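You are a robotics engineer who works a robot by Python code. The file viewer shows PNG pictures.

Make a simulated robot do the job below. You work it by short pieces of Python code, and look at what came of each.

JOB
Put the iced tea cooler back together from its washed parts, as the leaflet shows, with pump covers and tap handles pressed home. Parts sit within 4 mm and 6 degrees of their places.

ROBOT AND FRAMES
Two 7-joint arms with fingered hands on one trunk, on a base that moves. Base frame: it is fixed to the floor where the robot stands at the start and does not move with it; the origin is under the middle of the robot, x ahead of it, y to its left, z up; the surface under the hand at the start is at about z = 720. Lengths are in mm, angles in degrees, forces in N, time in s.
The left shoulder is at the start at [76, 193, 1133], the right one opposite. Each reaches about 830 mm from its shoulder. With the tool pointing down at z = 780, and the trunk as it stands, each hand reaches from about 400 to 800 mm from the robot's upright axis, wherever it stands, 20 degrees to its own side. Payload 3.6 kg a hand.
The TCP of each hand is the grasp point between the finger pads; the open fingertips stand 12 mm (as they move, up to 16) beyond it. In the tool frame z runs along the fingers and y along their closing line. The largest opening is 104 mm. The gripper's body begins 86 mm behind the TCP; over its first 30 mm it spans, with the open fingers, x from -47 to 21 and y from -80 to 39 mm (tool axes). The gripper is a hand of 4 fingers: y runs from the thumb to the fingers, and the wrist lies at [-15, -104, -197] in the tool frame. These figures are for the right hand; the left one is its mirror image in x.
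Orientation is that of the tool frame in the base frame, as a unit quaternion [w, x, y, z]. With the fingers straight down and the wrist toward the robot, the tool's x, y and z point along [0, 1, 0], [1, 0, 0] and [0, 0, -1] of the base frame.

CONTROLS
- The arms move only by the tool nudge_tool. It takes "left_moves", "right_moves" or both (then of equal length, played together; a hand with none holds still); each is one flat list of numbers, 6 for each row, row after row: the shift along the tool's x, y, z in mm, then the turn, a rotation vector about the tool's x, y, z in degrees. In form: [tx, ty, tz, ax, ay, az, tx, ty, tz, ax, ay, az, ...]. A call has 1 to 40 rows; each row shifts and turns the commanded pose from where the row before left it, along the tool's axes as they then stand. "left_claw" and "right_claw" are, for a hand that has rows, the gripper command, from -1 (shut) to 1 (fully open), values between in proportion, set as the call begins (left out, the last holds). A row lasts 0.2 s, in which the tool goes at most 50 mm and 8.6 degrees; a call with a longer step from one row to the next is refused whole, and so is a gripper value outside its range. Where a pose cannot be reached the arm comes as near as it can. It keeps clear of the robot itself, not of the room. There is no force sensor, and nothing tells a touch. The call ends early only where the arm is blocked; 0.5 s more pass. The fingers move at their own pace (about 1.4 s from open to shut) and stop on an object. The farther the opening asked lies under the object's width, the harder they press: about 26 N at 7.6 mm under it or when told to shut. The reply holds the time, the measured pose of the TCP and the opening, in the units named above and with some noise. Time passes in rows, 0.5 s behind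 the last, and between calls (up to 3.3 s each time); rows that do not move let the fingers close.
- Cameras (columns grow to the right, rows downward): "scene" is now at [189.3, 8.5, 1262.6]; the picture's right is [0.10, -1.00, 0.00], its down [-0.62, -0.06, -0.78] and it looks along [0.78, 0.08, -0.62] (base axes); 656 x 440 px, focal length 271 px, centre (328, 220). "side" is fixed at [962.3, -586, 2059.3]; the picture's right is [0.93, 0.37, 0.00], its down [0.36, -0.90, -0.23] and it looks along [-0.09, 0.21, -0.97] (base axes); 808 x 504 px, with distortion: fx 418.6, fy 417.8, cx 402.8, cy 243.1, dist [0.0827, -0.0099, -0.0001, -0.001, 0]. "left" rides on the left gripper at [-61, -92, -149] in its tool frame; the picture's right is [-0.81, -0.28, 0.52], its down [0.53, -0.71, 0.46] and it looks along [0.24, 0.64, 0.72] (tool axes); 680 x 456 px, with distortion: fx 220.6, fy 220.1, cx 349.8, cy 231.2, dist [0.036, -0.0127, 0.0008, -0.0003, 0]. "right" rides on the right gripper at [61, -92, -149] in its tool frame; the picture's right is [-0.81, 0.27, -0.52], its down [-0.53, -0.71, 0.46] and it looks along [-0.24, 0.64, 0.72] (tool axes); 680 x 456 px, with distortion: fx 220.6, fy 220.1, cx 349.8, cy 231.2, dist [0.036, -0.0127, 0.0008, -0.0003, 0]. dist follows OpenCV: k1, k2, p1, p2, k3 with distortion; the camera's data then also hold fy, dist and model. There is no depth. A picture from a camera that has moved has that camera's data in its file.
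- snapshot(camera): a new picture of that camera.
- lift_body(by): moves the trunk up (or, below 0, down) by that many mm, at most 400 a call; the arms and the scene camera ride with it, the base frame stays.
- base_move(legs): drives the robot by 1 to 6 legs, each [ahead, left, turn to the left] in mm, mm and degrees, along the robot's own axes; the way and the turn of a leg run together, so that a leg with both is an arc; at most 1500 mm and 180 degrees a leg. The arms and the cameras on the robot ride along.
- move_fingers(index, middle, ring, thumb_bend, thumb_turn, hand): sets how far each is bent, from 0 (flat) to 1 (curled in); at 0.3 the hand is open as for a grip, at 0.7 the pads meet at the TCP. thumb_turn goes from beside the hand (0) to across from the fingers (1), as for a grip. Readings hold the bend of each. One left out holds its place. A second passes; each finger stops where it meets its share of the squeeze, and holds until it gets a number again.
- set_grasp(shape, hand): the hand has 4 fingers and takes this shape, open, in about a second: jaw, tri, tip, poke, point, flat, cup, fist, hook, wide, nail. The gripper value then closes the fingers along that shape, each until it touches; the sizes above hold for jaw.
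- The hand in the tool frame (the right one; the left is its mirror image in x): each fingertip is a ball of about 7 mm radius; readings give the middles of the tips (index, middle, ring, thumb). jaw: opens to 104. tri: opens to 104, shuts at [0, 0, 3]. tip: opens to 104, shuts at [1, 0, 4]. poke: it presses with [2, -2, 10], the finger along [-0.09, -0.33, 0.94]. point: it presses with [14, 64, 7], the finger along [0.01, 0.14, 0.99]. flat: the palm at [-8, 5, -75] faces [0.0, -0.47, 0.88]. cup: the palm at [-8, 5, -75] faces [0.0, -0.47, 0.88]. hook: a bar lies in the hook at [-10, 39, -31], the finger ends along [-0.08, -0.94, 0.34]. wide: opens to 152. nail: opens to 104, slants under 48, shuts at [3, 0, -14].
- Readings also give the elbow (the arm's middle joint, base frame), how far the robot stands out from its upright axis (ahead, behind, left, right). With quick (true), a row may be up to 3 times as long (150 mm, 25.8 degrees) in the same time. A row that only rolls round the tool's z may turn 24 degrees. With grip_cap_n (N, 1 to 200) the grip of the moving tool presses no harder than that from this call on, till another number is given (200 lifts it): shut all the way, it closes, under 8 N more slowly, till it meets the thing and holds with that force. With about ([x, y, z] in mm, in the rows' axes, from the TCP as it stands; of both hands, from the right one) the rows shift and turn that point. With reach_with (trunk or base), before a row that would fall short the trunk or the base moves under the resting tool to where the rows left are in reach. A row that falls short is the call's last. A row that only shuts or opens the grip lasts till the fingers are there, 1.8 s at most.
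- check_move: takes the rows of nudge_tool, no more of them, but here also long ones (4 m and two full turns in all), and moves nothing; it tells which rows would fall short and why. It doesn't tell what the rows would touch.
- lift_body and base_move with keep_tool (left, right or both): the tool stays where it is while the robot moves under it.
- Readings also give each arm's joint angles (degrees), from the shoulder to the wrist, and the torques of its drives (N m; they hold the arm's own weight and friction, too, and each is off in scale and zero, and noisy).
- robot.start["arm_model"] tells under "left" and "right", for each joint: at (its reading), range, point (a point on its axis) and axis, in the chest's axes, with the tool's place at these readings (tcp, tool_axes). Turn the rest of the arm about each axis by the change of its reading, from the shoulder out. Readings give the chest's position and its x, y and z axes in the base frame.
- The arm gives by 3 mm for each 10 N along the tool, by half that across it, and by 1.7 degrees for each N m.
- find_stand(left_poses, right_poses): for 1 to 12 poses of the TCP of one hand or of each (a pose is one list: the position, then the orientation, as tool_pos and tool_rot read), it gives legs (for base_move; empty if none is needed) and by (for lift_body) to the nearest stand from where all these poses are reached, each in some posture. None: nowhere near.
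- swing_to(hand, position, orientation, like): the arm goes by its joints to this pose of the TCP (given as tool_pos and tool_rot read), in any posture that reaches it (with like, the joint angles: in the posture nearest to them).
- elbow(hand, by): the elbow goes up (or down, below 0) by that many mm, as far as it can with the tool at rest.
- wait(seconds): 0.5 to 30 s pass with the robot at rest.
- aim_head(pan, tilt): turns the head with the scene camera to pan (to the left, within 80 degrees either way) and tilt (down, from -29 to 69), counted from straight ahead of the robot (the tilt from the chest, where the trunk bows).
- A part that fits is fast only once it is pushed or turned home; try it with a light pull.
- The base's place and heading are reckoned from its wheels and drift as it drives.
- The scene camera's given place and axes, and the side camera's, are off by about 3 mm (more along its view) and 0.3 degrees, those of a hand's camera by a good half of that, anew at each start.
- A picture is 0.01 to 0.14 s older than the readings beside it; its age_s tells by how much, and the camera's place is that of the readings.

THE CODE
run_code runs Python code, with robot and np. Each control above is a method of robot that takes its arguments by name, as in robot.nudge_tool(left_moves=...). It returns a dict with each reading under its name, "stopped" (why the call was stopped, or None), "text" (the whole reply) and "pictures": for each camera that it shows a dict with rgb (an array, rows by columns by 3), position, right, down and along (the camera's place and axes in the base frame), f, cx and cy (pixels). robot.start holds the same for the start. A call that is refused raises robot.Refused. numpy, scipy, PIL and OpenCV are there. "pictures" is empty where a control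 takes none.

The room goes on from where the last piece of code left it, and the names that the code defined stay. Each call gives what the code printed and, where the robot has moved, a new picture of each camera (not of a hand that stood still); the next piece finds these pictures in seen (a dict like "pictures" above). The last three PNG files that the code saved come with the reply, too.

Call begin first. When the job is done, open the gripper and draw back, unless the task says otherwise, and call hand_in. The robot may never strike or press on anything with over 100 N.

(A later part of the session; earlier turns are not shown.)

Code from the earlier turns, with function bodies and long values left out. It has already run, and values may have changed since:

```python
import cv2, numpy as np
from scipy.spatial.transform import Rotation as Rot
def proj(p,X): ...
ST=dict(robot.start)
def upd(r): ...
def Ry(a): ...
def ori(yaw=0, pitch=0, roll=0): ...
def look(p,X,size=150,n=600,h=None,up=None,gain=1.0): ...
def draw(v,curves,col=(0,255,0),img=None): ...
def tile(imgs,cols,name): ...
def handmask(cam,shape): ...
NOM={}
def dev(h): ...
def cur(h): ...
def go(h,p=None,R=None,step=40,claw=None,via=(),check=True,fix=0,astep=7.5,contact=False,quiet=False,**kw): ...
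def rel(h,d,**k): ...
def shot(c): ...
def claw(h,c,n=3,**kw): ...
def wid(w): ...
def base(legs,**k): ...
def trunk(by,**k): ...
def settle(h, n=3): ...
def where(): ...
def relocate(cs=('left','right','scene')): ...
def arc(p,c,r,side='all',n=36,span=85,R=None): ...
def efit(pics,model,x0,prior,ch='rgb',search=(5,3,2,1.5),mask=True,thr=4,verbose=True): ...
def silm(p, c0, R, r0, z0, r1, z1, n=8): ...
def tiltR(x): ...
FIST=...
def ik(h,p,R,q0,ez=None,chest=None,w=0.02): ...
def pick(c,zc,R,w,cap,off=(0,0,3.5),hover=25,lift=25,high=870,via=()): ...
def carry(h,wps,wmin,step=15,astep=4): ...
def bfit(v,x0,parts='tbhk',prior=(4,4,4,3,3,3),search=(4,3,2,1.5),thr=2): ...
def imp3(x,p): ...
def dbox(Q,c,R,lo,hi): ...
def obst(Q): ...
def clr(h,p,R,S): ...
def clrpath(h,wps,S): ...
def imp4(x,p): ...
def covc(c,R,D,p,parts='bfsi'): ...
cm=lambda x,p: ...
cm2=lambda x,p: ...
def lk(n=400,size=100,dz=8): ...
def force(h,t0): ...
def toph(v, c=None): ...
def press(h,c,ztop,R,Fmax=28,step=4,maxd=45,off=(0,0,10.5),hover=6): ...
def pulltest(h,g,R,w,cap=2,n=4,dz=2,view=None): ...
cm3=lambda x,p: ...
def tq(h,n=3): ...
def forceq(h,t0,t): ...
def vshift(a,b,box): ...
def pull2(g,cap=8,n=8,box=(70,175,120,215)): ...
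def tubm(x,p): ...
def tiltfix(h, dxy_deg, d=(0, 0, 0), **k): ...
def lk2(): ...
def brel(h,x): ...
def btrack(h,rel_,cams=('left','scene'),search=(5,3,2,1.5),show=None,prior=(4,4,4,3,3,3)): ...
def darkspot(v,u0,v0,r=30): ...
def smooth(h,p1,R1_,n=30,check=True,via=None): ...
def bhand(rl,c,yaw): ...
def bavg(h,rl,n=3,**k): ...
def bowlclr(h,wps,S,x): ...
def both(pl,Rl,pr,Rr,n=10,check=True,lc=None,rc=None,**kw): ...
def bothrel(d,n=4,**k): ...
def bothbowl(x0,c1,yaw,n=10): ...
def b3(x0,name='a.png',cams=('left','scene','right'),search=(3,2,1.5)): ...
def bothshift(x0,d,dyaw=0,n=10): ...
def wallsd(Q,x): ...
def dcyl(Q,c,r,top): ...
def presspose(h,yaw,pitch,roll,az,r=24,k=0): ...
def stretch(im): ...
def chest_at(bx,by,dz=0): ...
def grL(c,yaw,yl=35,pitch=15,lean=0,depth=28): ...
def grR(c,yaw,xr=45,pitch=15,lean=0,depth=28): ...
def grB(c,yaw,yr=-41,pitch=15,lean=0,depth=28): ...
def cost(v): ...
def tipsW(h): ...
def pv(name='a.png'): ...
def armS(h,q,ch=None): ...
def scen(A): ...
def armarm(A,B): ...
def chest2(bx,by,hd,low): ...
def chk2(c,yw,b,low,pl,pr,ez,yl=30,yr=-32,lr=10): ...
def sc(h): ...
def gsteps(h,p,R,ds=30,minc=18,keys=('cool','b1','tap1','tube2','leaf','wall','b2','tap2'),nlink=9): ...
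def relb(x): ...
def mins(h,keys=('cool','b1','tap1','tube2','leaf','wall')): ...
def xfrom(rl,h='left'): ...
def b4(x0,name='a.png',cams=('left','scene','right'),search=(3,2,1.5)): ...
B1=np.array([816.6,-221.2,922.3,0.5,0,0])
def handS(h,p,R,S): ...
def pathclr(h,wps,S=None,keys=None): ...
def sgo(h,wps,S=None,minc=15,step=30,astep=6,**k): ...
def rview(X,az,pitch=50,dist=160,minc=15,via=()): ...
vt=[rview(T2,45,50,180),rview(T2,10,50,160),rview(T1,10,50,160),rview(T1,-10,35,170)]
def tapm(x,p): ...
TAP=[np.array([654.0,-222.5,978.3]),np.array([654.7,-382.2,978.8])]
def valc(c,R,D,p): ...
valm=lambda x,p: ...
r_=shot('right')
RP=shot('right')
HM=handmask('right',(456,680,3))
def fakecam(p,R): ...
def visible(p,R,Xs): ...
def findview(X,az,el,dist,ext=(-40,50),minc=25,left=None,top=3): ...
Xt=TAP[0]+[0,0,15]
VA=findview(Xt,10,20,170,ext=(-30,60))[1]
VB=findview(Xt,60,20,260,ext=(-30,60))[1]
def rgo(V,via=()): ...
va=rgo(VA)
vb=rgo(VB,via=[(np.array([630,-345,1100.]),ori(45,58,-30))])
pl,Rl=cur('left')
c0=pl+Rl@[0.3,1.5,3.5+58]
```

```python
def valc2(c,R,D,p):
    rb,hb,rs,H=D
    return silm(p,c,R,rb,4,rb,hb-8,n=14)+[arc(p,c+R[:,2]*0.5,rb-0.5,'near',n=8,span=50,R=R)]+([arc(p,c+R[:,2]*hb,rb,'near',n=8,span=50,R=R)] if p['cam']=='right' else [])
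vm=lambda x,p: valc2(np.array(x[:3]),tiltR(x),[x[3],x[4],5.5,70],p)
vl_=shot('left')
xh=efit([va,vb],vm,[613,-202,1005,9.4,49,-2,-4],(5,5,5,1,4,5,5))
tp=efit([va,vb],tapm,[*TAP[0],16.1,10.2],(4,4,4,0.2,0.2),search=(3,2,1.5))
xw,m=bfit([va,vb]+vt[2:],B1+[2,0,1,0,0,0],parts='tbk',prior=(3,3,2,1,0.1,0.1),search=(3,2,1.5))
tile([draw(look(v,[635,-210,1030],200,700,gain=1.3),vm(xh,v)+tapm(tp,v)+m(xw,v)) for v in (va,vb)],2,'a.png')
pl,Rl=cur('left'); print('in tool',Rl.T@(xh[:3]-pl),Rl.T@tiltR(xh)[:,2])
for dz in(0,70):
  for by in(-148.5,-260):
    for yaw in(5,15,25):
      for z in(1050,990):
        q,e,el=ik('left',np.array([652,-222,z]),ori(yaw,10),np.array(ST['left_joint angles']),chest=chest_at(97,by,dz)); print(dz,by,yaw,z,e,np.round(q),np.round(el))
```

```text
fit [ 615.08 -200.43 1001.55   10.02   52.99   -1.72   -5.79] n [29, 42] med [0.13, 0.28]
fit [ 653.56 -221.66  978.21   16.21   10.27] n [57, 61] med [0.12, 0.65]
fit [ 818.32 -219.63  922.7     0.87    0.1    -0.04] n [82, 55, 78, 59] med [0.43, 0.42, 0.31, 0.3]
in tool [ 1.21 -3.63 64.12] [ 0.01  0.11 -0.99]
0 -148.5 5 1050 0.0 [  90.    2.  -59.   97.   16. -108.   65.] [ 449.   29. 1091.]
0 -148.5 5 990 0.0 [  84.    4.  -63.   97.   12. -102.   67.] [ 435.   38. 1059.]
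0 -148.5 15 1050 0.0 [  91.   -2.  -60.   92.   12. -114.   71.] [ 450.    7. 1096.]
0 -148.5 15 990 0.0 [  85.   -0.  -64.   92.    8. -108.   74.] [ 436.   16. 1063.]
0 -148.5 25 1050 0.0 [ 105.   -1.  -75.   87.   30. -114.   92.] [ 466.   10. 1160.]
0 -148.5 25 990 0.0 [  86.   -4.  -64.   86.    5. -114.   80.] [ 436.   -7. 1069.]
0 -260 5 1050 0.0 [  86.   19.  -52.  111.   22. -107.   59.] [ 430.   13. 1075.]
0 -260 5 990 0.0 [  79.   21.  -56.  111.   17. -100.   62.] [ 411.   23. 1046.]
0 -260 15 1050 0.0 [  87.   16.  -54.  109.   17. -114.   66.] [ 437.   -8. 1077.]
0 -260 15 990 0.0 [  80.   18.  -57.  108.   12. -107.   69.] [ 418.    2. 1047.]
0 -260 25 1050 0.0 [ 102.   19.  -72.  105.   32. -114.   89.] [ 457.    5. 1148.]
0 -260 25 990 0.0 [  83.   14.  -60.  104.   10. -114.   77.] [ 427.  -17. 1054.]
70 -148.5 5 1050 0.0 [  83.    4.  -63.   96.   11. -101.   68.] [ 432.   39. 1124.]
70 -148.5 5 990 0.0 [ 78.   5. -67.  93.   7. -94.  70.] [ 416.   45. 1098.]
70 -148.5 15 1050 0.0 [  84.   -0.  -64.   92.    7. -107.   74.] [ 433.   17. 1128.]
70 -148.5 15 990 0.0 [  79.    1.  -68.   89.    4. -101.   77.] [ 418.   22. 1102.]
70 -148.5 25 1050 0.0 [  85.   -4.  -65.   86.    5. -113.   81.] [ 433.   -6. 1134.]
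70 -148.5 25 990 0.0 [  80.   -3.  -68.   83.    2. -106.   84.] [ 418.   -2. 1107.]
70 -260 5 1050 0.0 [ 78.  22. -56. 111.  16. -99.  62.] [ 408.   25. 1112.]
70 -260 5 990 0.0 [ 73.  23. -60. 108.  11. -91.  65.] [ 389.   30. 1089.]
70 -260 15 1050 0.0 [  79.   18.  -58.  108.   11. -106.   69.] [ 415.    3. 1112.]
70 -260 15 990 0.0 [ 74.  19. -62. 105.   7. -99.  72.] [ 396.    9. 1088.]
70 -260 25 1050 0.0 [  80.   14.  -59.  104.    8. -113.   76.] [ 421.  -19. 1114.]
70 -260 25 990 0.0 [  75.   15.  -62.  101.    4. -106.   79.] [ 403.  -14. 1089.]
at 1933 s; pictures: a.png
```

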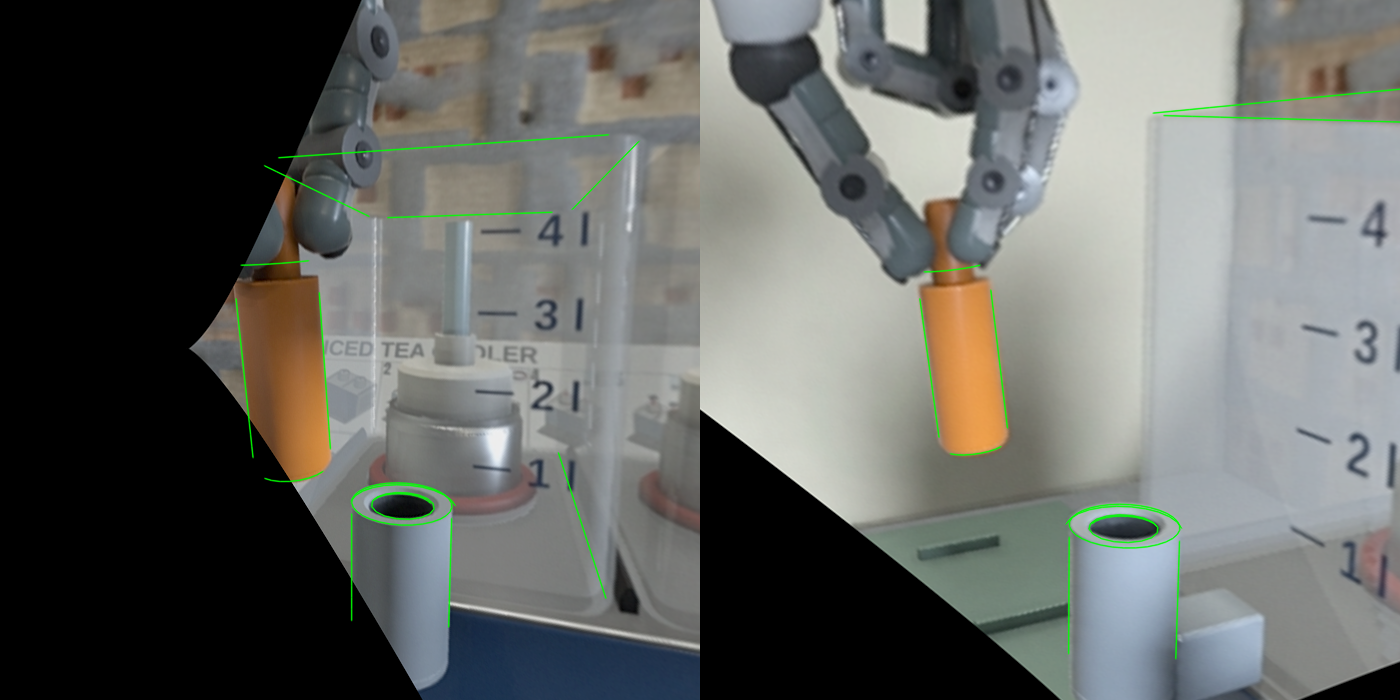

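```python
rv_=(Rl.T@(xh[:3]-pl),Rl.T@tiltR(xh)[:,2])   # foot and axis of the valve in the tool
def holdR(yaw,ax):
    # hand orientation near ori(yaw,.) that makes tool-frame axis ax vertical
    R=ori(yaw,6); a=R@ax; k=np.cross(a,[0,0,1.]); return Rot.from_rotvec(k/np.linalg.norm(k)*np.arcsin(np.linalg.norm(k))).as_matrix()@R
Ri=holdR(22,rv_[1]); print(Ri[:,2])
chH=chest2(where()[0],where()[1],0,False) if False else (np.array([where()[0]-11.8,where()[1]+1.8,1310.9]),Ry(8.6))
As=[]
for z in(992,930):
    pI=np.array([*TAP[0][:2],z])-Ri@rv_[0]; q,e,el=ik('left',pI,Ri,np.array(ST['left_joint angles']),chest=chH); A=armS('left',q,chH); As.append(A); print(pI,e,np.round(q),np.round(el),{k:v for k,v in scen(A[:9]).items() if k in('b1','tap1')})
LAp=np.vstack(As)
for az,el,ds in((0,10,170),(15,5,180),(35,5,220),(50,5,280),(60,10,320),(70,10,340)):
    findview(TAP[0]+[0,0,10],az,el,ds,ext=(-25,45),left=LAp,top=2)
```

```text
[ 0.09  0.05 -0.99]
[ 651.87 -225.59 1056.13] 0.0 [ 74.  -6. -65.  68.  12. -98.  78.] [ 389.  -14. 1189.] {'b1': (120, 8), 'tap1': (188, 8)}
[ 651.87 -225.59  994.13] 0.0 [ 69.  -7. -68.  64.   9. -91.  81.] [ 377.  -17. 1164.] {'b1': (91, 8), 'tap1': (130, 8)}
0 10 170 (-20, 50, 0, 36) [ 628. -340.  992.] [ 27.  15. -23. 128. -47. -62.  49.]
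0 10 170 (-40, 50, 20, 29) [ 622. -345.  984.] [ 21.   5. -17. 127. -56. -53.  60.]
15 5 180 (-15, 65, 20, 37) [ 658. -323. 1019.] [ 56.  55. -63. 122. 123.  61. -68.]
15 5 180 (-35, 65, 40, 40) [ 655. -331. 1022.] [ 48.  52. -56. 120. 117.  62. -61.]
35 5 220 (25, 65, 0, 30) [ 658. -330. 1027.] [ 53.  66. -54. 116. 102.  30. -42.]
35 5 220 (45, 50, -20, 25) [ 658. -319. 1001.] [ 41.  59. -33. 118. -13. -12.  58.]
50 5 280 (60, 65, -20, 39) [ 642. -363. 1045.] [ 33.  60. -18. 105.   2.  25.  51.]
50 5 280 (50, 65, 0, 39) [ 634. -342. 1033.] [ 41.  62. -30. 101.   5.  32.  58.]
60 10 320 (90, 65, -40, 45) [ 640. -389. 1095.] [ 48.  66. -29.  93.   4.  47.  54.]
60 10 320 (70, 65, -20, 27) [ 649. -395. 1077.] [ 50.  67. -32.  92.   4.  43.  60.]
70 10 340 (100, 80, -40, 34) [ 665. -424. 1125.] [ 62.  56. -33.  69.   4.  68.  68.]
70 10 340 (110, 65, -40, 39) [ 637. -388. 1099.] [ 68.  57. -41.  70.  -7.  75.  68.]
at 1933 s; pictures: none, as the robot has not moved
```

```python
VS=findview(TAP[0]+[0,0,10],55,6,280,ext=(-25,45),left=LAp,top=1)[0]; VF=findview(TAP[0]+[0,0,10],0,10,170,ext=(-25,45),left=LAp,top=1)[0]
rgo(VS)
trunk(90,keep_tool='both'); print(ST['left_gripper_width'])
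p1=np.array([618,-222,998.])-Ri@rv_[0]
print(pathclr('left',[(p1,Ri)])); go('left',p1,Ri,step=8,astep=3); settle('left',2); settle('right',2)
print(ST['left_joint angles'],ST['left_gripper_width'],armarm(armS('left',ST['left_joint angles']),armS('right',ST['right_joint angles'])))
vs_=shot('right'); vl_=shot('left')
vm=lambda x,p: valc2(np.array(x[:3]),tiltR(x),[x[3],49.5,5.5,70],p)
tile([draw(look(v,[635,-222,1010],170,700,gain=1.3),vm([618,-222,998,9.9,0,0],v)+tapm(tp,v)) for v in (vs_,vl_)],2,'a.png')
```

```text
55 6 280 (75, 65, -40, 27) [ 660. -385. 1069.] [ 34.  58. -15. 102.  -1.  28.  47.]
0 10 170 (-20, 50, 0, 36) [ 628. -340.  992.] [ 27.  15. -23. 128. -47. -62.  49.]
arms 135 clr (25, 'b2', 1, 0)
right [35.2, 59.9, -17.1, 101.8, 4.5, 27.8, 43.1] [224.5, -605.9, 1051.1] (19, 'b2', 10)
trunk None [89.5, -150.1, 1307.6] [-527.0, 9.0]
3.7
(20, 'b1', 3, 0)
go left est [ 615.95 -225.6  1063.74] meas-est [-0.   -0.33  0.95] [-0.03 -0.09  0.27] w 3.7
[76.1, -1.9, -70.8, 81.0, 18.3, -106.0, 84.9] 3.9 (82, (25, 14))
at 1946 s; pictures: scene, right, left, side, a.png
```

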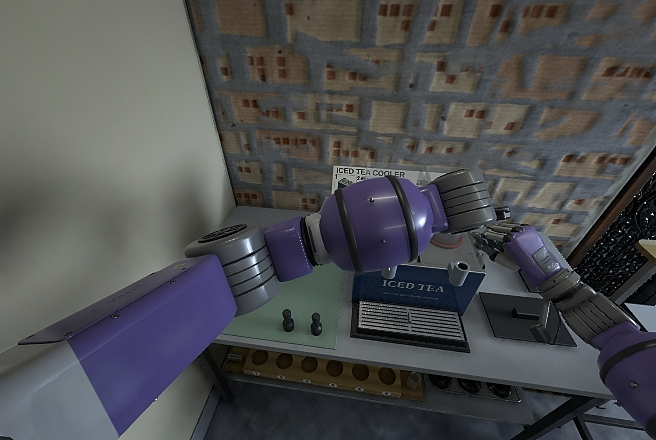

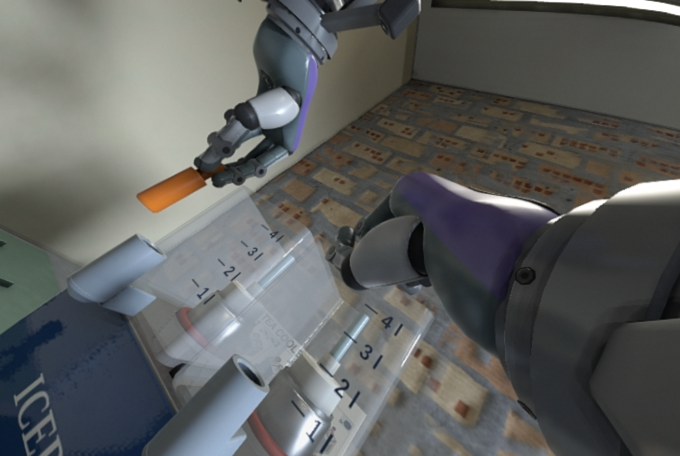

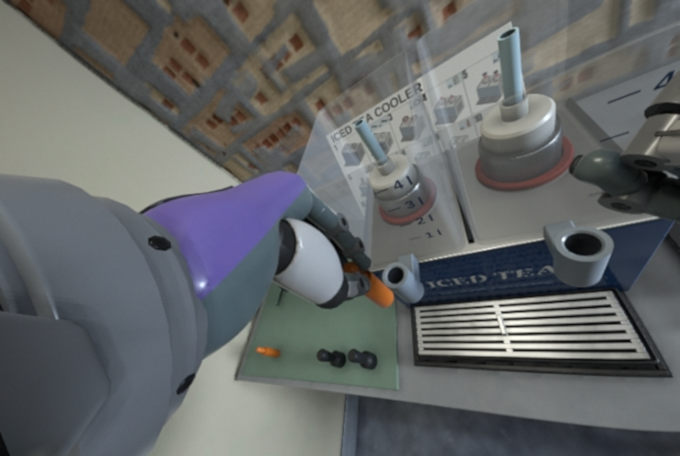

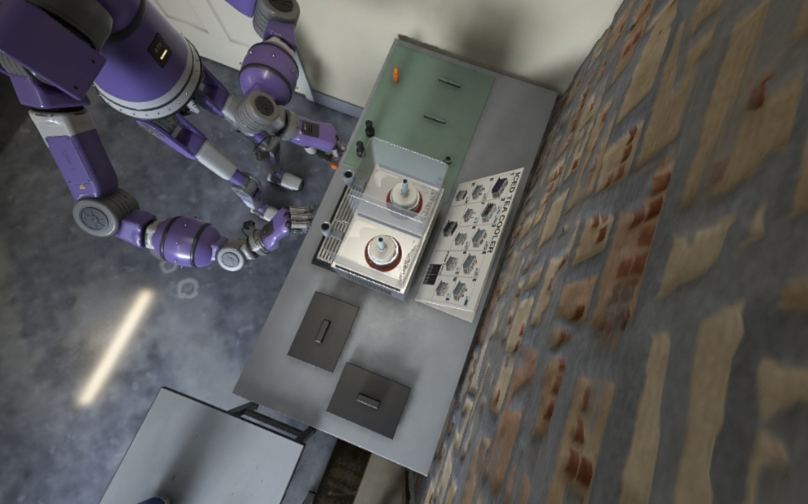

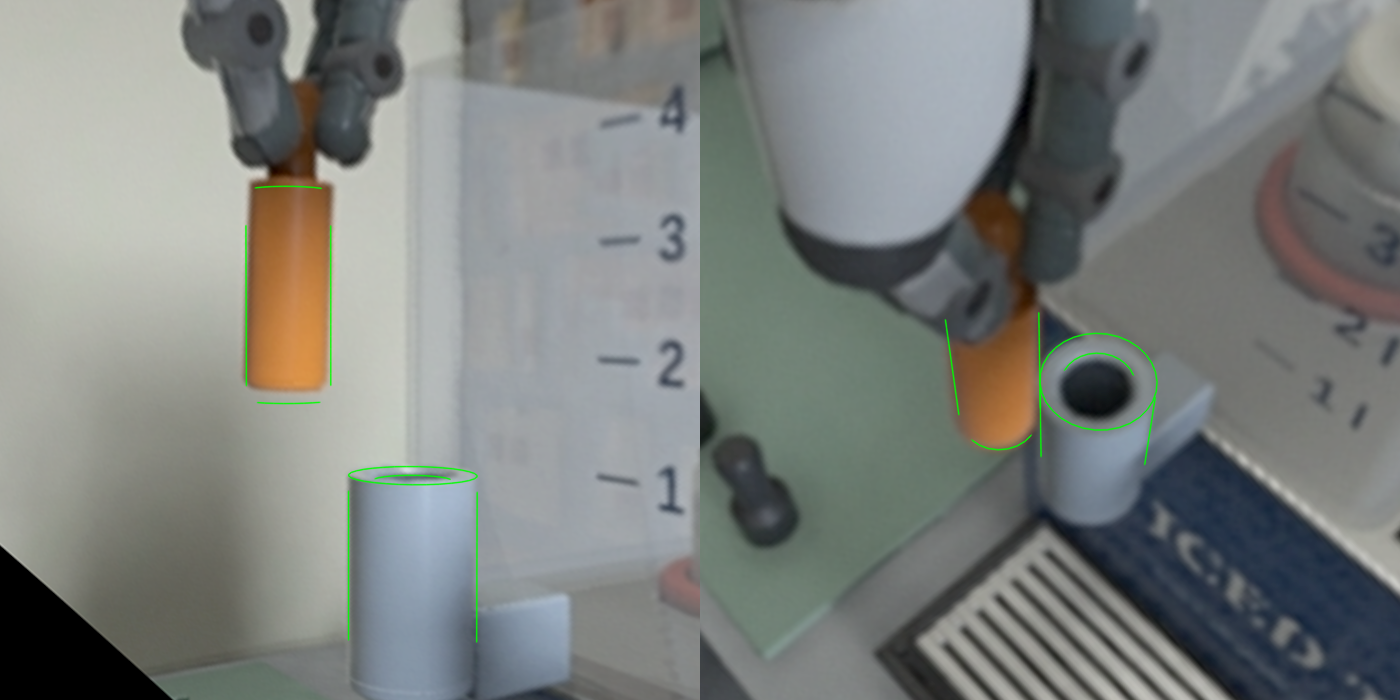

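```python
print(ST['left_fingertips'])
p2=np.array([653.4,-221.7,984.])-Ri@rv_[0]
go('left',[p2[0],p2[1],cur('left')[0][2]],Ri,step=6,quiet=True); go('left',p2,Ri,step=5); settle('left',2)
vs_=shot('right'); vl_=shot('left')
vf_=rgo(VF,via=[(np.array([615,-375,1030.]),ori(25,58,-20))])
vm=lambda x,p: valc2(np.array(x[:3]),tiltR(x),[x[3],x[4],5.5,70],p)
xh=efit([vs_,vf_],vm,[653.4,-221.7,987,9.9,47.5,0,0],(4,4,4,0.5,2,4,4),search=(3,2,1.5))
tp=efit([vs_,vf_],tapm,tp,(4,4,4,0.2,0.2),search=(3,2,1.5))
tile([draw(look(v,[655,-222,1010],150,600,gain=1.3),vm(xh,v)+tapm(tp,v)) for v in (vs_,vf_,vl_)],3,'a.png')
```

```text
[[-8.7, 7.2, 4.6], [9.2, 9.5, 4.5], [24.8, -4.1, -65.8], [0.7, -8.5, 2.9]]
go left est [ 651.58 -224.84 1047.95] meas-est [ 0.88 -0.12 -0.56] [-0.03 -0.14 -0.15] w 3.4
arms 56 clr (31, 'b2', 1, 0)
right [12.3, 11.4, -21.8, 105.0, -61.3, -47.3, 69.0] [155.8, -389.1, 998.5] (33, 'b2', 9)
fit [ 653.53 -221.72  988.68    9.78   45.46   -0.43    2.05] n [35, 25] med [0.13, 0.32]
fit [ 652.74 -222.69  978.7    16.08   10.23] n [54, 54] med [0.51, 0.14]
at 1957 s; pictures: scene, right, left, side, a.png
```

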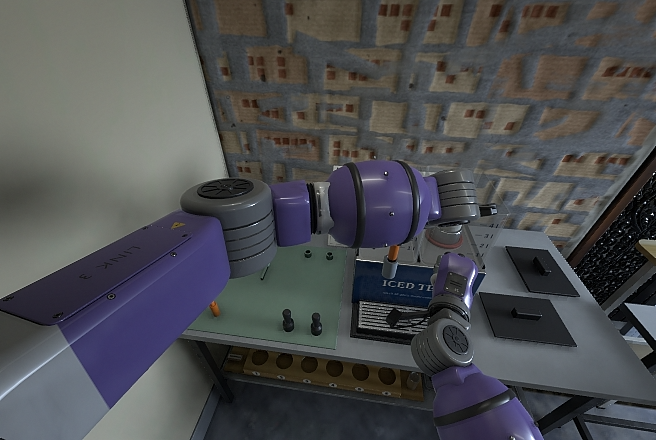

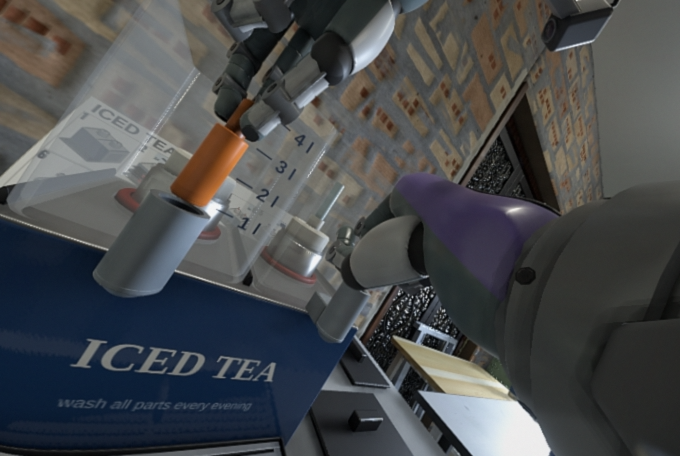

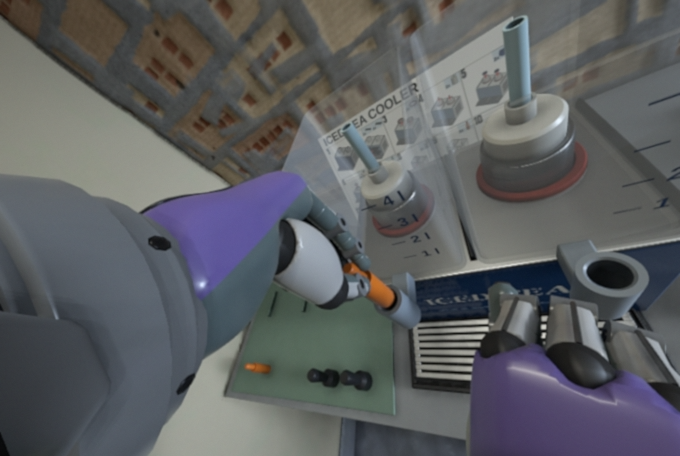

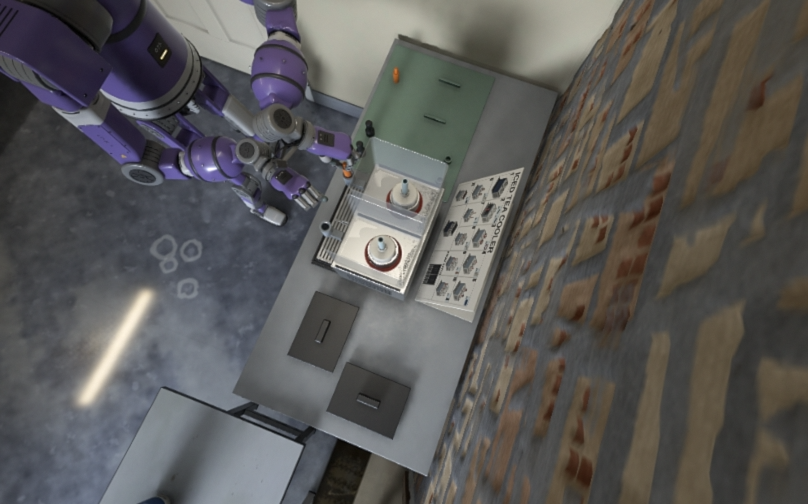

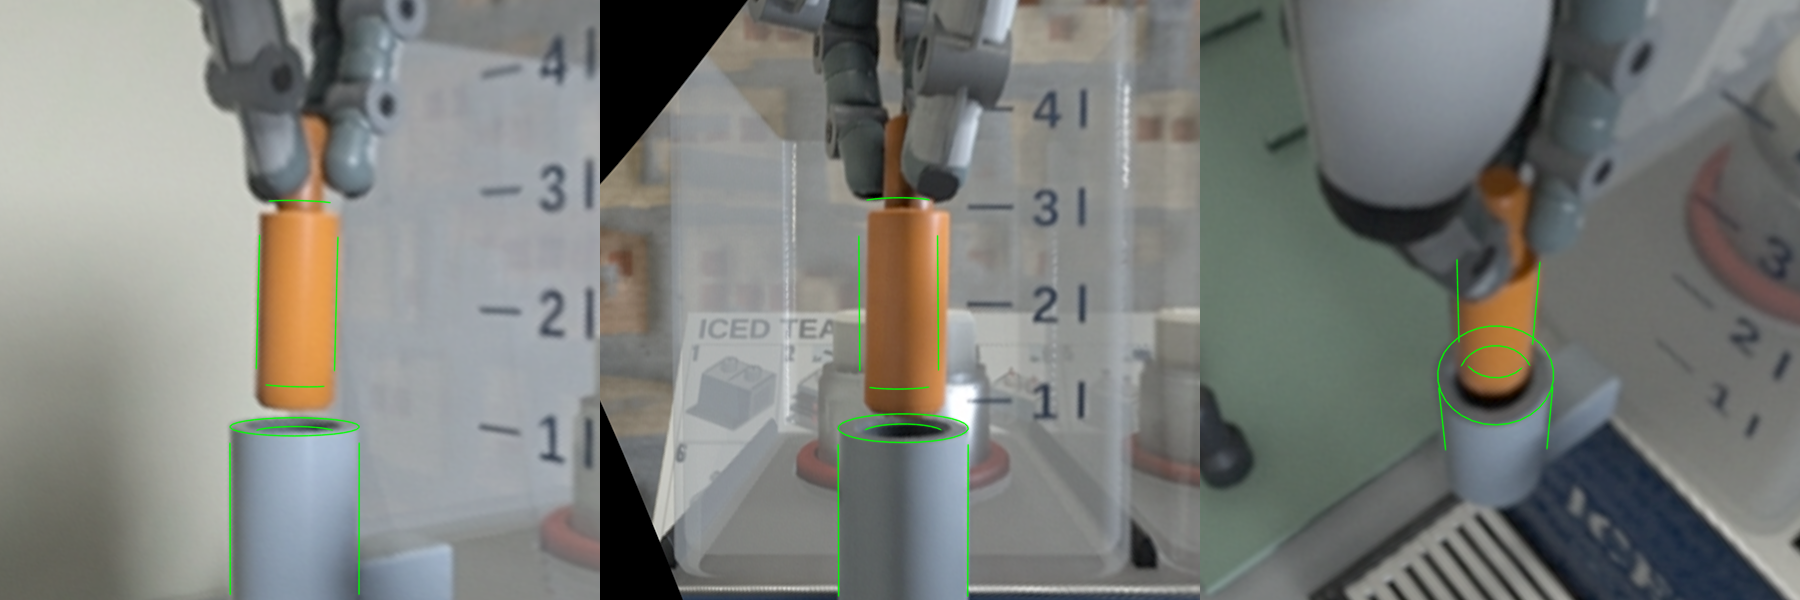

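```python
t0=tq('left',2); ims=[]
for d in([0,0.3,-10],[-0.4,0.5,-12],[-0.3,0.3,-12]):
    rel('left',d,step=3,contact=True,check=False,quiet=True); upd(robot.wait(seconds=0.5))
    print(cur('left')[0],dev('left')[0],force('left',t0),ST['left_gripper_width']); ims.append(look(shot('right'),[655,-222,1000],130,500,gain=1.3))
tile(ims,3,'a.png')
```

```text
[ 651.62 -225.34 1037.8 ] [-0.45  0.69 -0.51] [-0.09 -0.02  0.44] 3.9
[ 651.22 -224.84 1025.8 ] [ 0.75  0.18 -0.71] [ 0.16  0.12 -0.4 ] 3.2
[ 650.92 -224.54 1013.8 ] [ 0.75 -0.22 -1.21] [ 0.47  0.4  -0.35] 4.3
at 1963 s; pictures: scene, left, side, a.png
```

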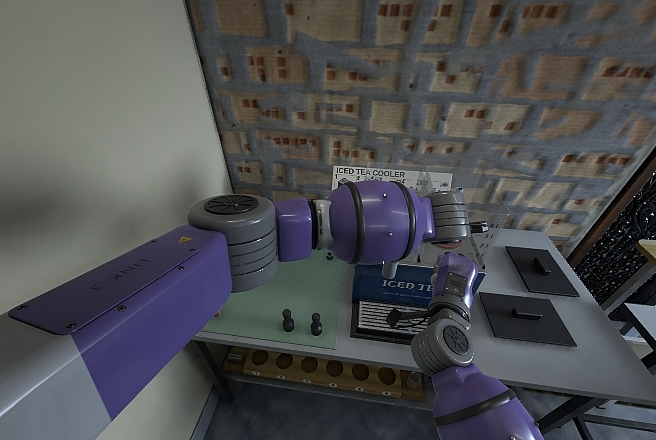

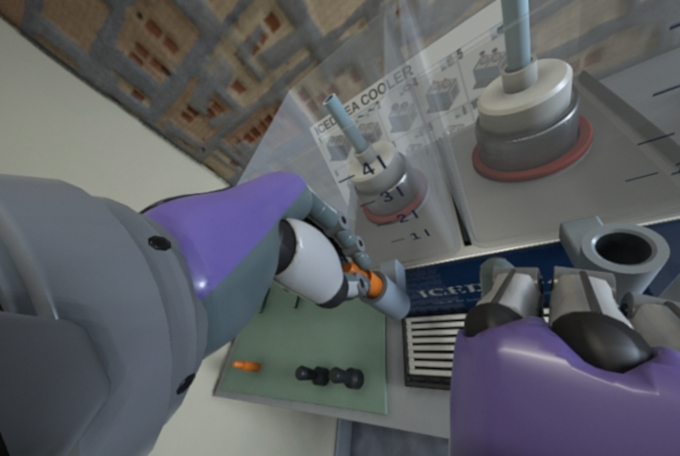

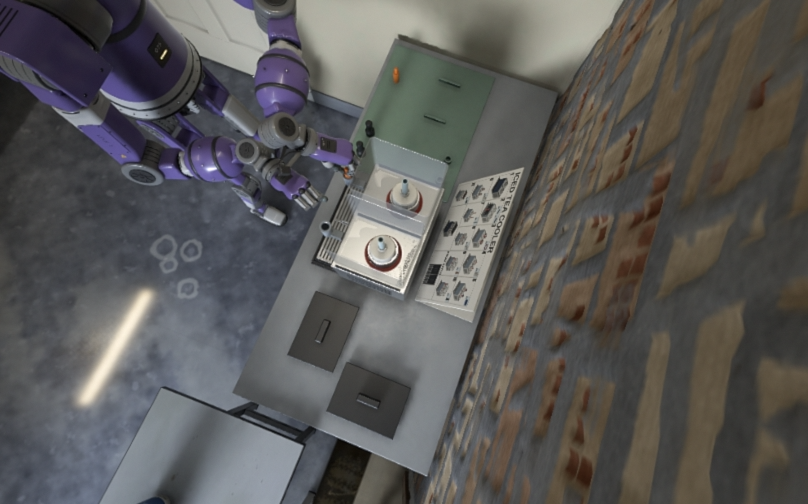

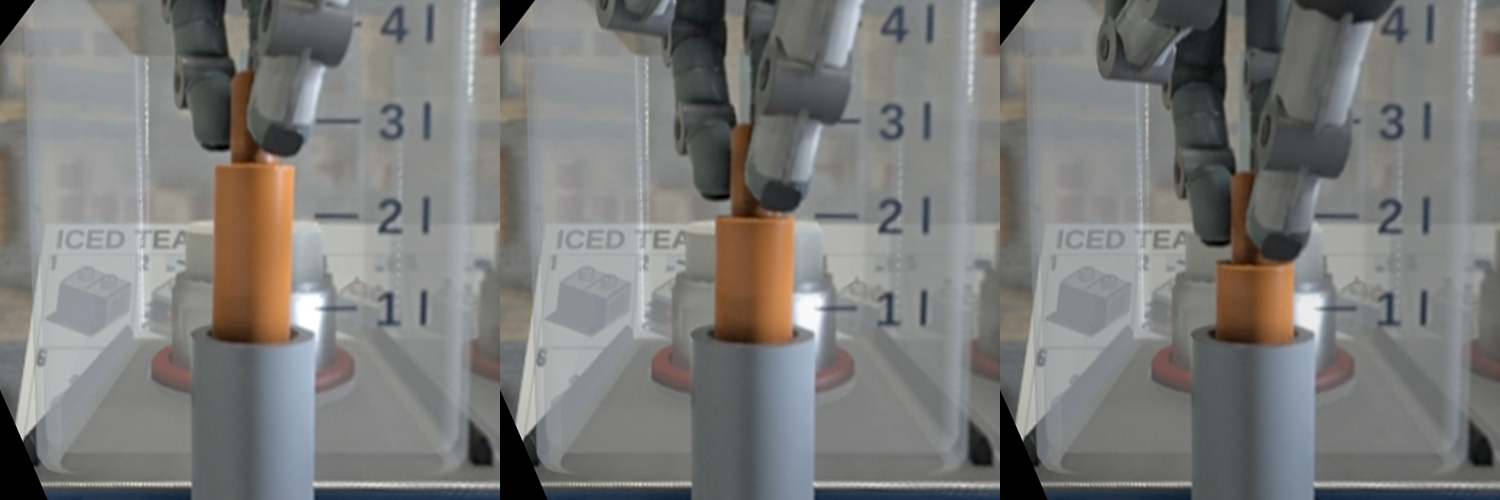

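```python
print(armarm(armS('left',ST['left_joint angles']),handS('right',*cur('right'),FIST)))
ims=[]
for d in([0,0.3,-9],[0,0,-5],[0,0,-3]):
    rel('left',d,step=2.5,contact=True,check=False,quiet=True); upd(robot.wait(seconds=0.5)); F=force('left',t0)
    print(cur('left')[0],dev('left')[0],F,ST['left_gripper_width']); ims.append(look(shot('right'),[655,-222,990],100,450,gain=1.3))
    if F[2]>2.5: break
claw('left',wid(19),6,contact=True); print(ST['left_gripper_width'],ST['left_fingertips']); ims.append(look(shot('right'),[655,-222,990],100,450,gain=1.3))
tile(ims,4,'a.png')
```

```text
(45, (18, 3))
[ 650.92 -224.24 1004.8 ] [ 0.74 -1.02 -0.91] [ 0.43  0.07 -0.64] 4.7
[ 650.92 -224.24  999.8 ] [ 0.15 -0.61 -0.41] [0.17 0.22 0.08] 5.2
[ 650.92 -224.24  996.8 ] [ 0.25 -0.61  1.59] [ 0.21  0.13 -0.23] 5.3
19.7 [[-8.6, 16.3, 3.5], [9.1, 17.1, 3.6], [25.3, -6.9, -56.5], [-0.2, -16.3, 2.4]]
at 1970 s; pictures: scene, left, side, a.png
```

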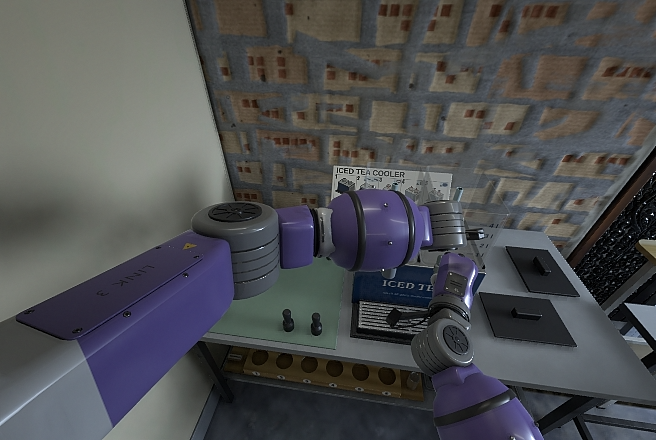

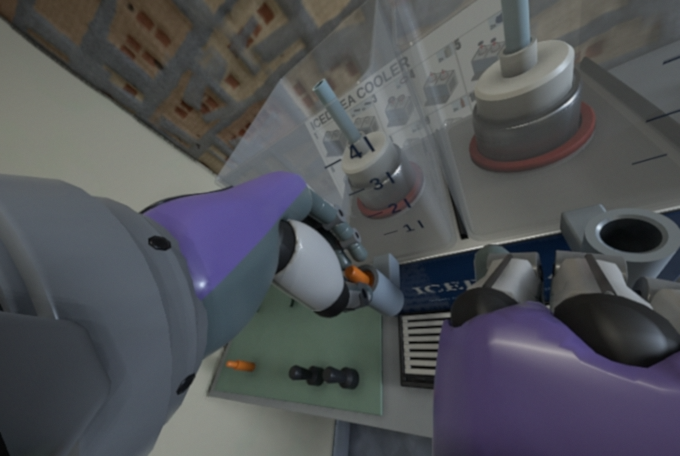

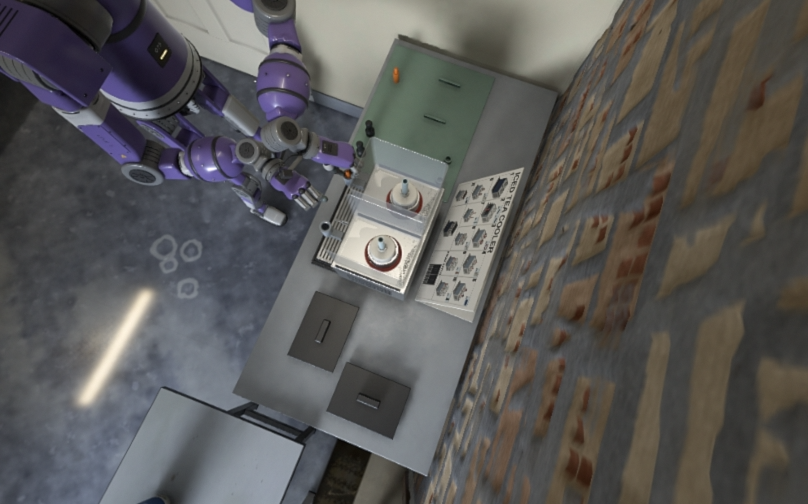

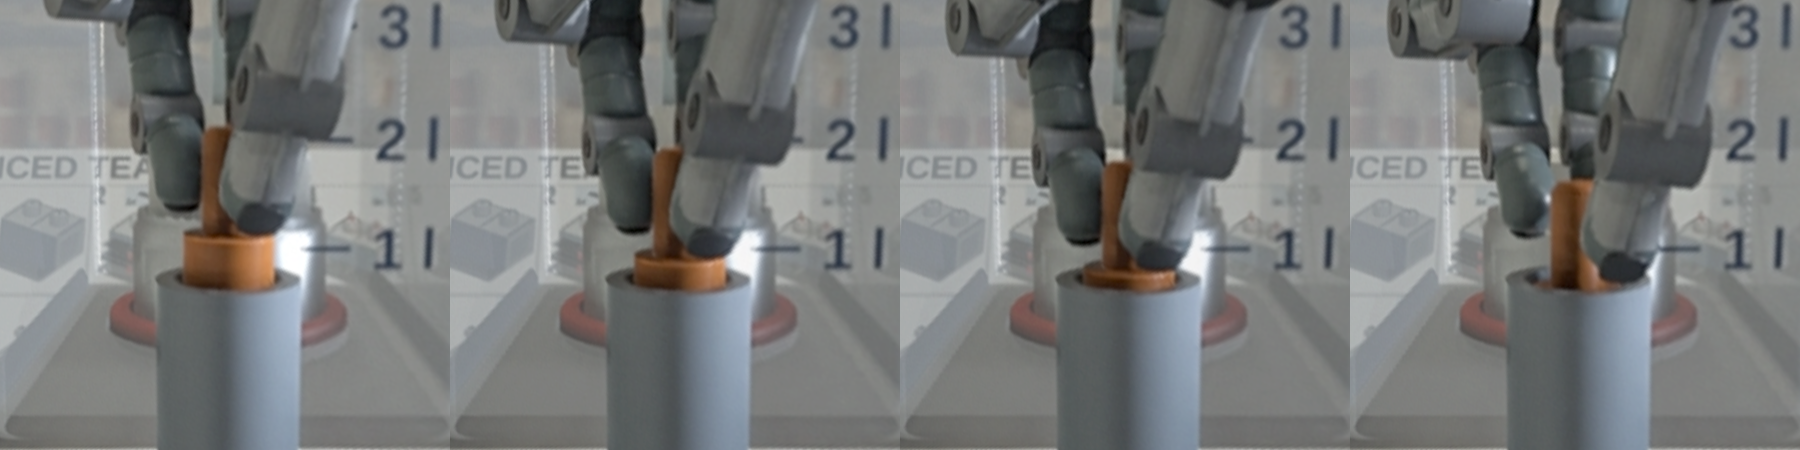

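```python
rel('left',[-1,0,35],step=5,contact=True,quiet=True); rel('left',[-35,10,25],step=12,quiet=True)
settle('right',1); vv1=shot('right')
R_=ori(10,15)
sgo('left',[(np.array([610,-60,1040.]),ori(5,15)),(np.array([590,120,930.]),R_),(np.array([585,240,850.]),R_)]); settle('left',2); vl=[shot('left')]
claw('left',wid(44),4)
for p,R in(([570,255,845],ori(40,15)),([580,268,845],ori(-15,20))):
    sgo('left',[(np.array(p,float),R)]); settle('left',2); vl.append(shot('left'))
xv=efit(vl,valm,[598,248,9.5,47,5.5,68],(8,8,0.5,0.1,0.5,3),search=(8,5,3,2,1.5))
tile([look(vv1,[655,-222,980],100,450,gain=1.3)]+[draw(look(v,[xv[0],xv[1],765],110,450,gain=1.3),valm(xv,v)) for v in vl],4,'a.png')
```

```text
clr (21, 'b1', 3, 0)
left [63.4, 64.8, -98.2, 88.0, -8.2, -31.3, 107.0] [225.8, 316.3, 1207.7] (103, 'wall', 2)
clr (165, 'wall', 7, 0)
left [61.2, 58.6, -94.6, 90.7, 4.5, -62.3, 115.7] [246.3, 297.9, 1186.9] (121, 'wall', 2)
clr (93, 'wall', 15, 0)
left [27.4, 60.7, -44.9, 70.0, -39.2, 12.0, 100.8] [172.8, 306.8, 1148.2] (87, 'wall', 5)
fit [597.75 251.12  10.01  47.     5.95  67.02] n [50, 52, 50] med [0.32, 0.3, 0.13]
at 1991 s; pictures: scene, left, side, a.png
```

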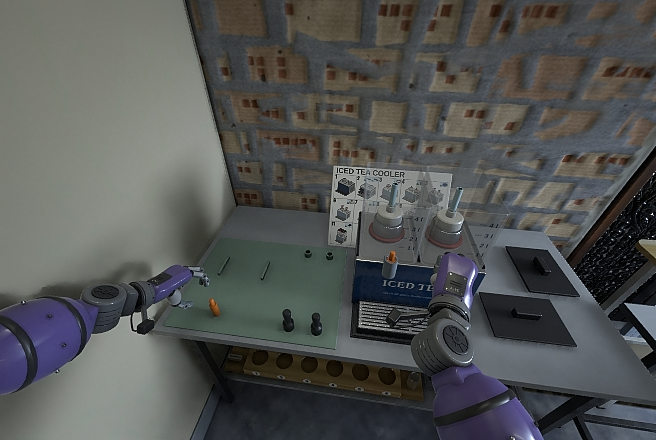

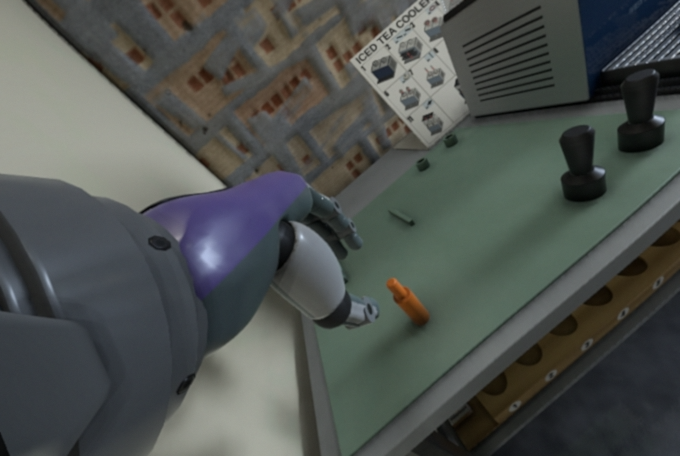

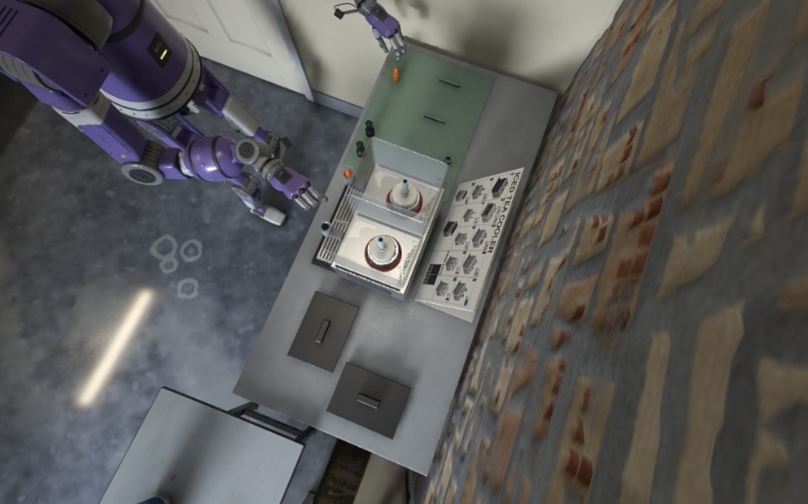

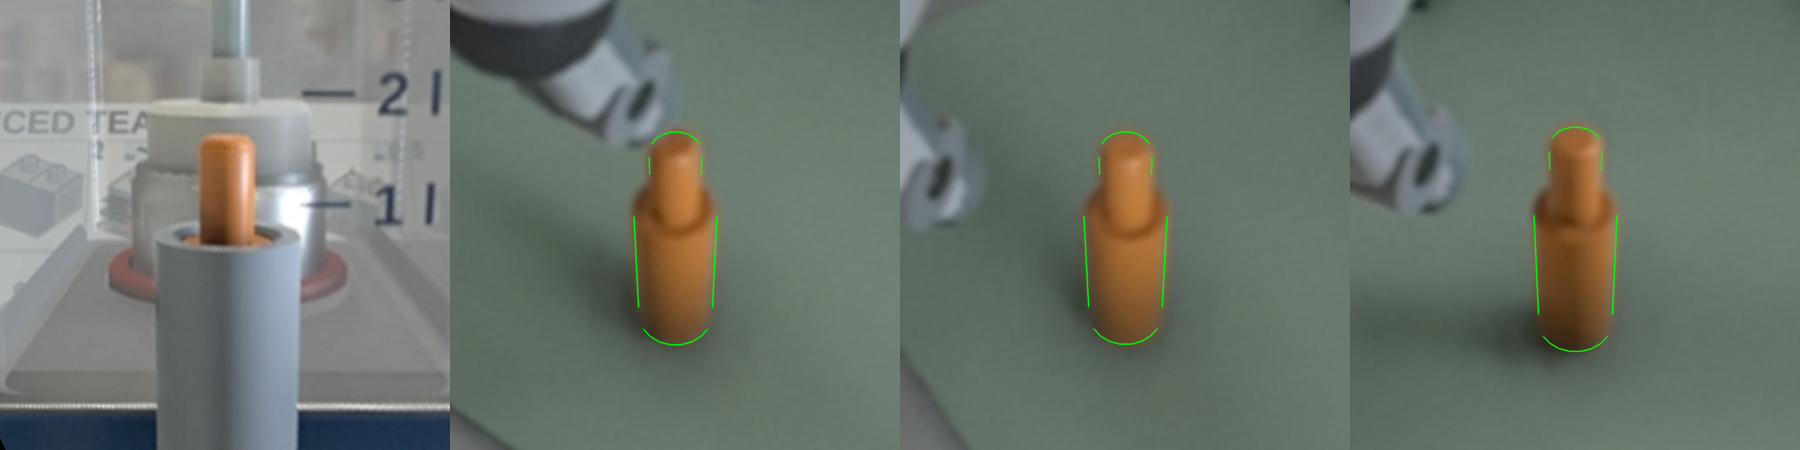

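```python
Rv=ori(15,14)
ims=pick(xv[:2],784.3,Rv,30,6,off=(0.3,1.5,3.5),hover=25,lift=25,high=840)
tile([look(v,[xv[0],xv[1],780],120,450,gain=1.3) for v in ims],4,'a.png'); print(ST['left_joint angles'])
```

```text
[[-8.8, 22.3, 4.9], [8.8, 21.3, 4.2], [25.3, -6.9, -56.5], [0.1, -22.3, 2.9]] [239.1, 293.7, 1180.0]
go left est [595.61 250.24 787.33] meas-est [ 0.34  0.37 -0.44] [ 0.19 -0.08  0.08] w 29.4
4.7 [[-9.4, 7.7, 4.1], [8.9, 10.7, 4.0], [25.4, -5.4, -63.6], [-1.2, -10.1, 3.1]] (array([ 0.24,  0.47, -0.44]), array([ 0.04, -0.09, -0.03]))
go left est [595.39 250.15 812.38] meas-est [-0.55 -0.23  0.11] [ 0.08 -0.01  0.06] w 5.2
5.2 [[-9.4, 7.7, 4.1], [8.9, 10.7, 4.0], [25.4, -4.9, -62.7], [-1.2, -10.1, 3.1]]
[57.4, 58.0, -93.2, 77.3, -7.9, -31.2, 108.7]
at 2000 s; pictures: scene, left, side, a.png
```

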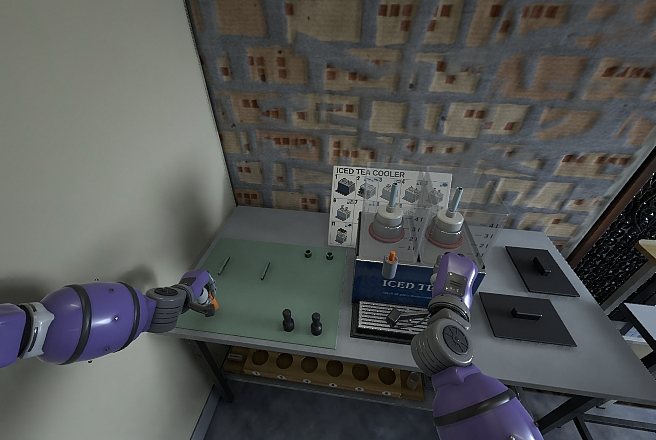

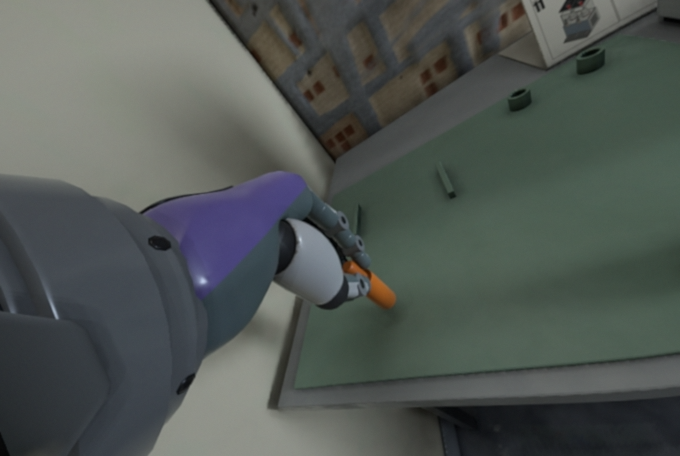

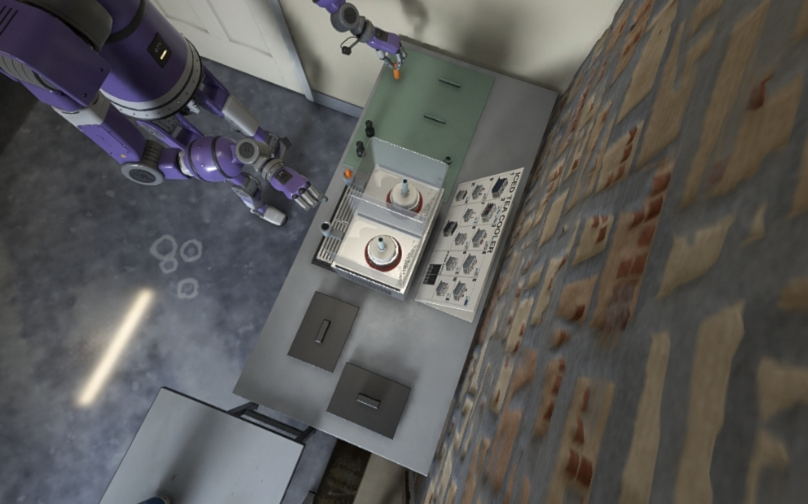

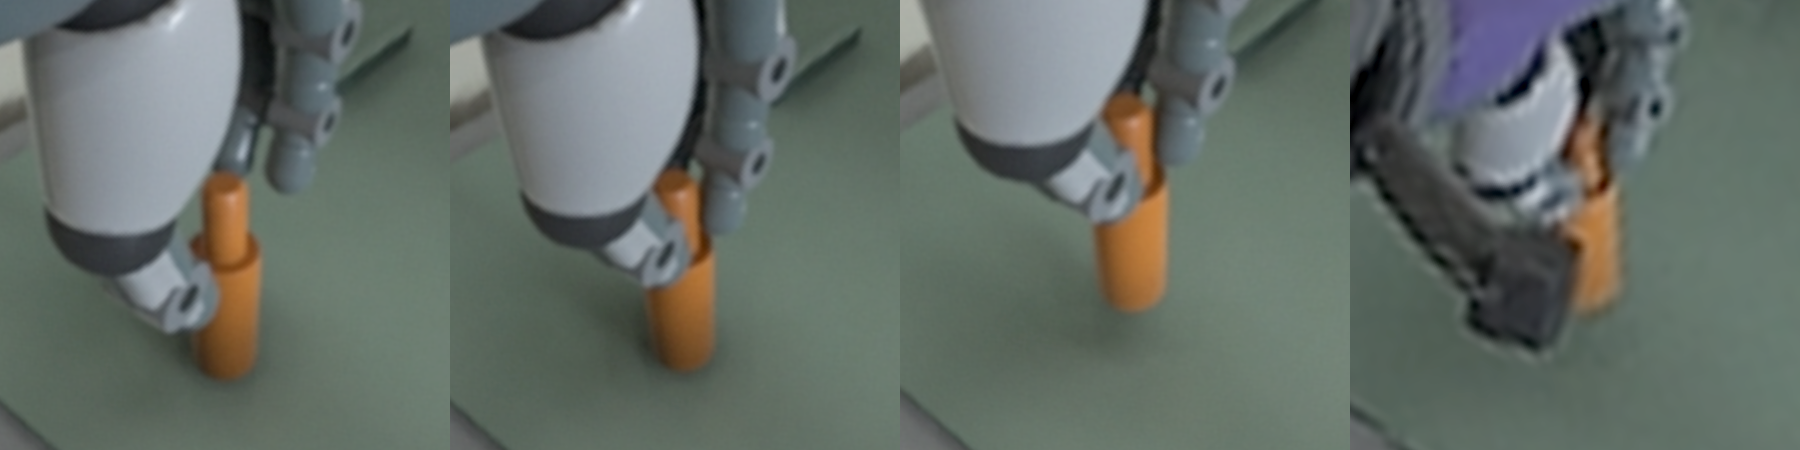

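```python
sgo('right',[(np.array([605,-375,1030.]),ori(25,58,-20)),(VS[0]+[-25,0,0],VS[1])],FIST)
Ri2=ori(20,8)
wps=[(np.array([595,235,900.]),Rv),(np.array([600,60,1010.]),Rv),(np.array([605,-100,1062.]),ori(18,10)),(np.array([610,-222,1065.]),Ri2)]
print(pathclr('left',wps)); im=carry('left',wps,2.0,step=18)
print(ST['left_joint angles'],ST['left_elbow'])
base([[0,-160,0]]); relocate(); print(ST['left_gripper_width'],cur('left')[0],cur('right')[0])
```

```text
clr (39, 'tap2', 0, 0)
right [20.2, 22.6, 10.1, 82.7, -54.8, 53.7, 70.6] [200.4, -467.2, 1031.2] (41, 'tap2', 18)
(26, 'b1', 3, 3)
[594.78 235.18 900.19] 5.2 [[-9.4, 7.7, 4.1], [9.2, 9.1, 3.9], [-1.2, -10.1, 3.1]]
[ 601.44   59.02 1010.62] 3.1 [[-8.0, 7.5, 4.6], [8.3, 9.0, 4.9], [-1.6, -10.9, 2.6]]
[ 604.83  -99.69 1060.96] 5.0 [[-9.0, 7.2, 4.3], [8.7, 8.7, 3.0], [0.1, -9.5, 3.4]]
!! deviation [-2.83 -2.01  2.19] [-0.39 -0.06  0.04]
[ 610. -222. 1065.] 4.7 [[-9.0, 7.2, 4.3], [8.7, 8.7, 3.0], [0.1, -9.5, 3.4]]
[86.4, 2.6, -85.2, 86.3, 32.1, -101.0, 96.8] [408.2, 33.6, 1237.4]
base None [97.0, -307.2, 1.4]
left 2310; right 339; scene 3592; reloc [-0.51 -2.09 -0.   -0.    0.   -0.1 ] med px 0.26 0.12
where [  94.59 -309.11    0.47]
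5.7 [ 608.21 -381.72 1066.17] [ 634.87 -543.06 1069.47]
at 2018 s; pictures: scene, right, left, side
```

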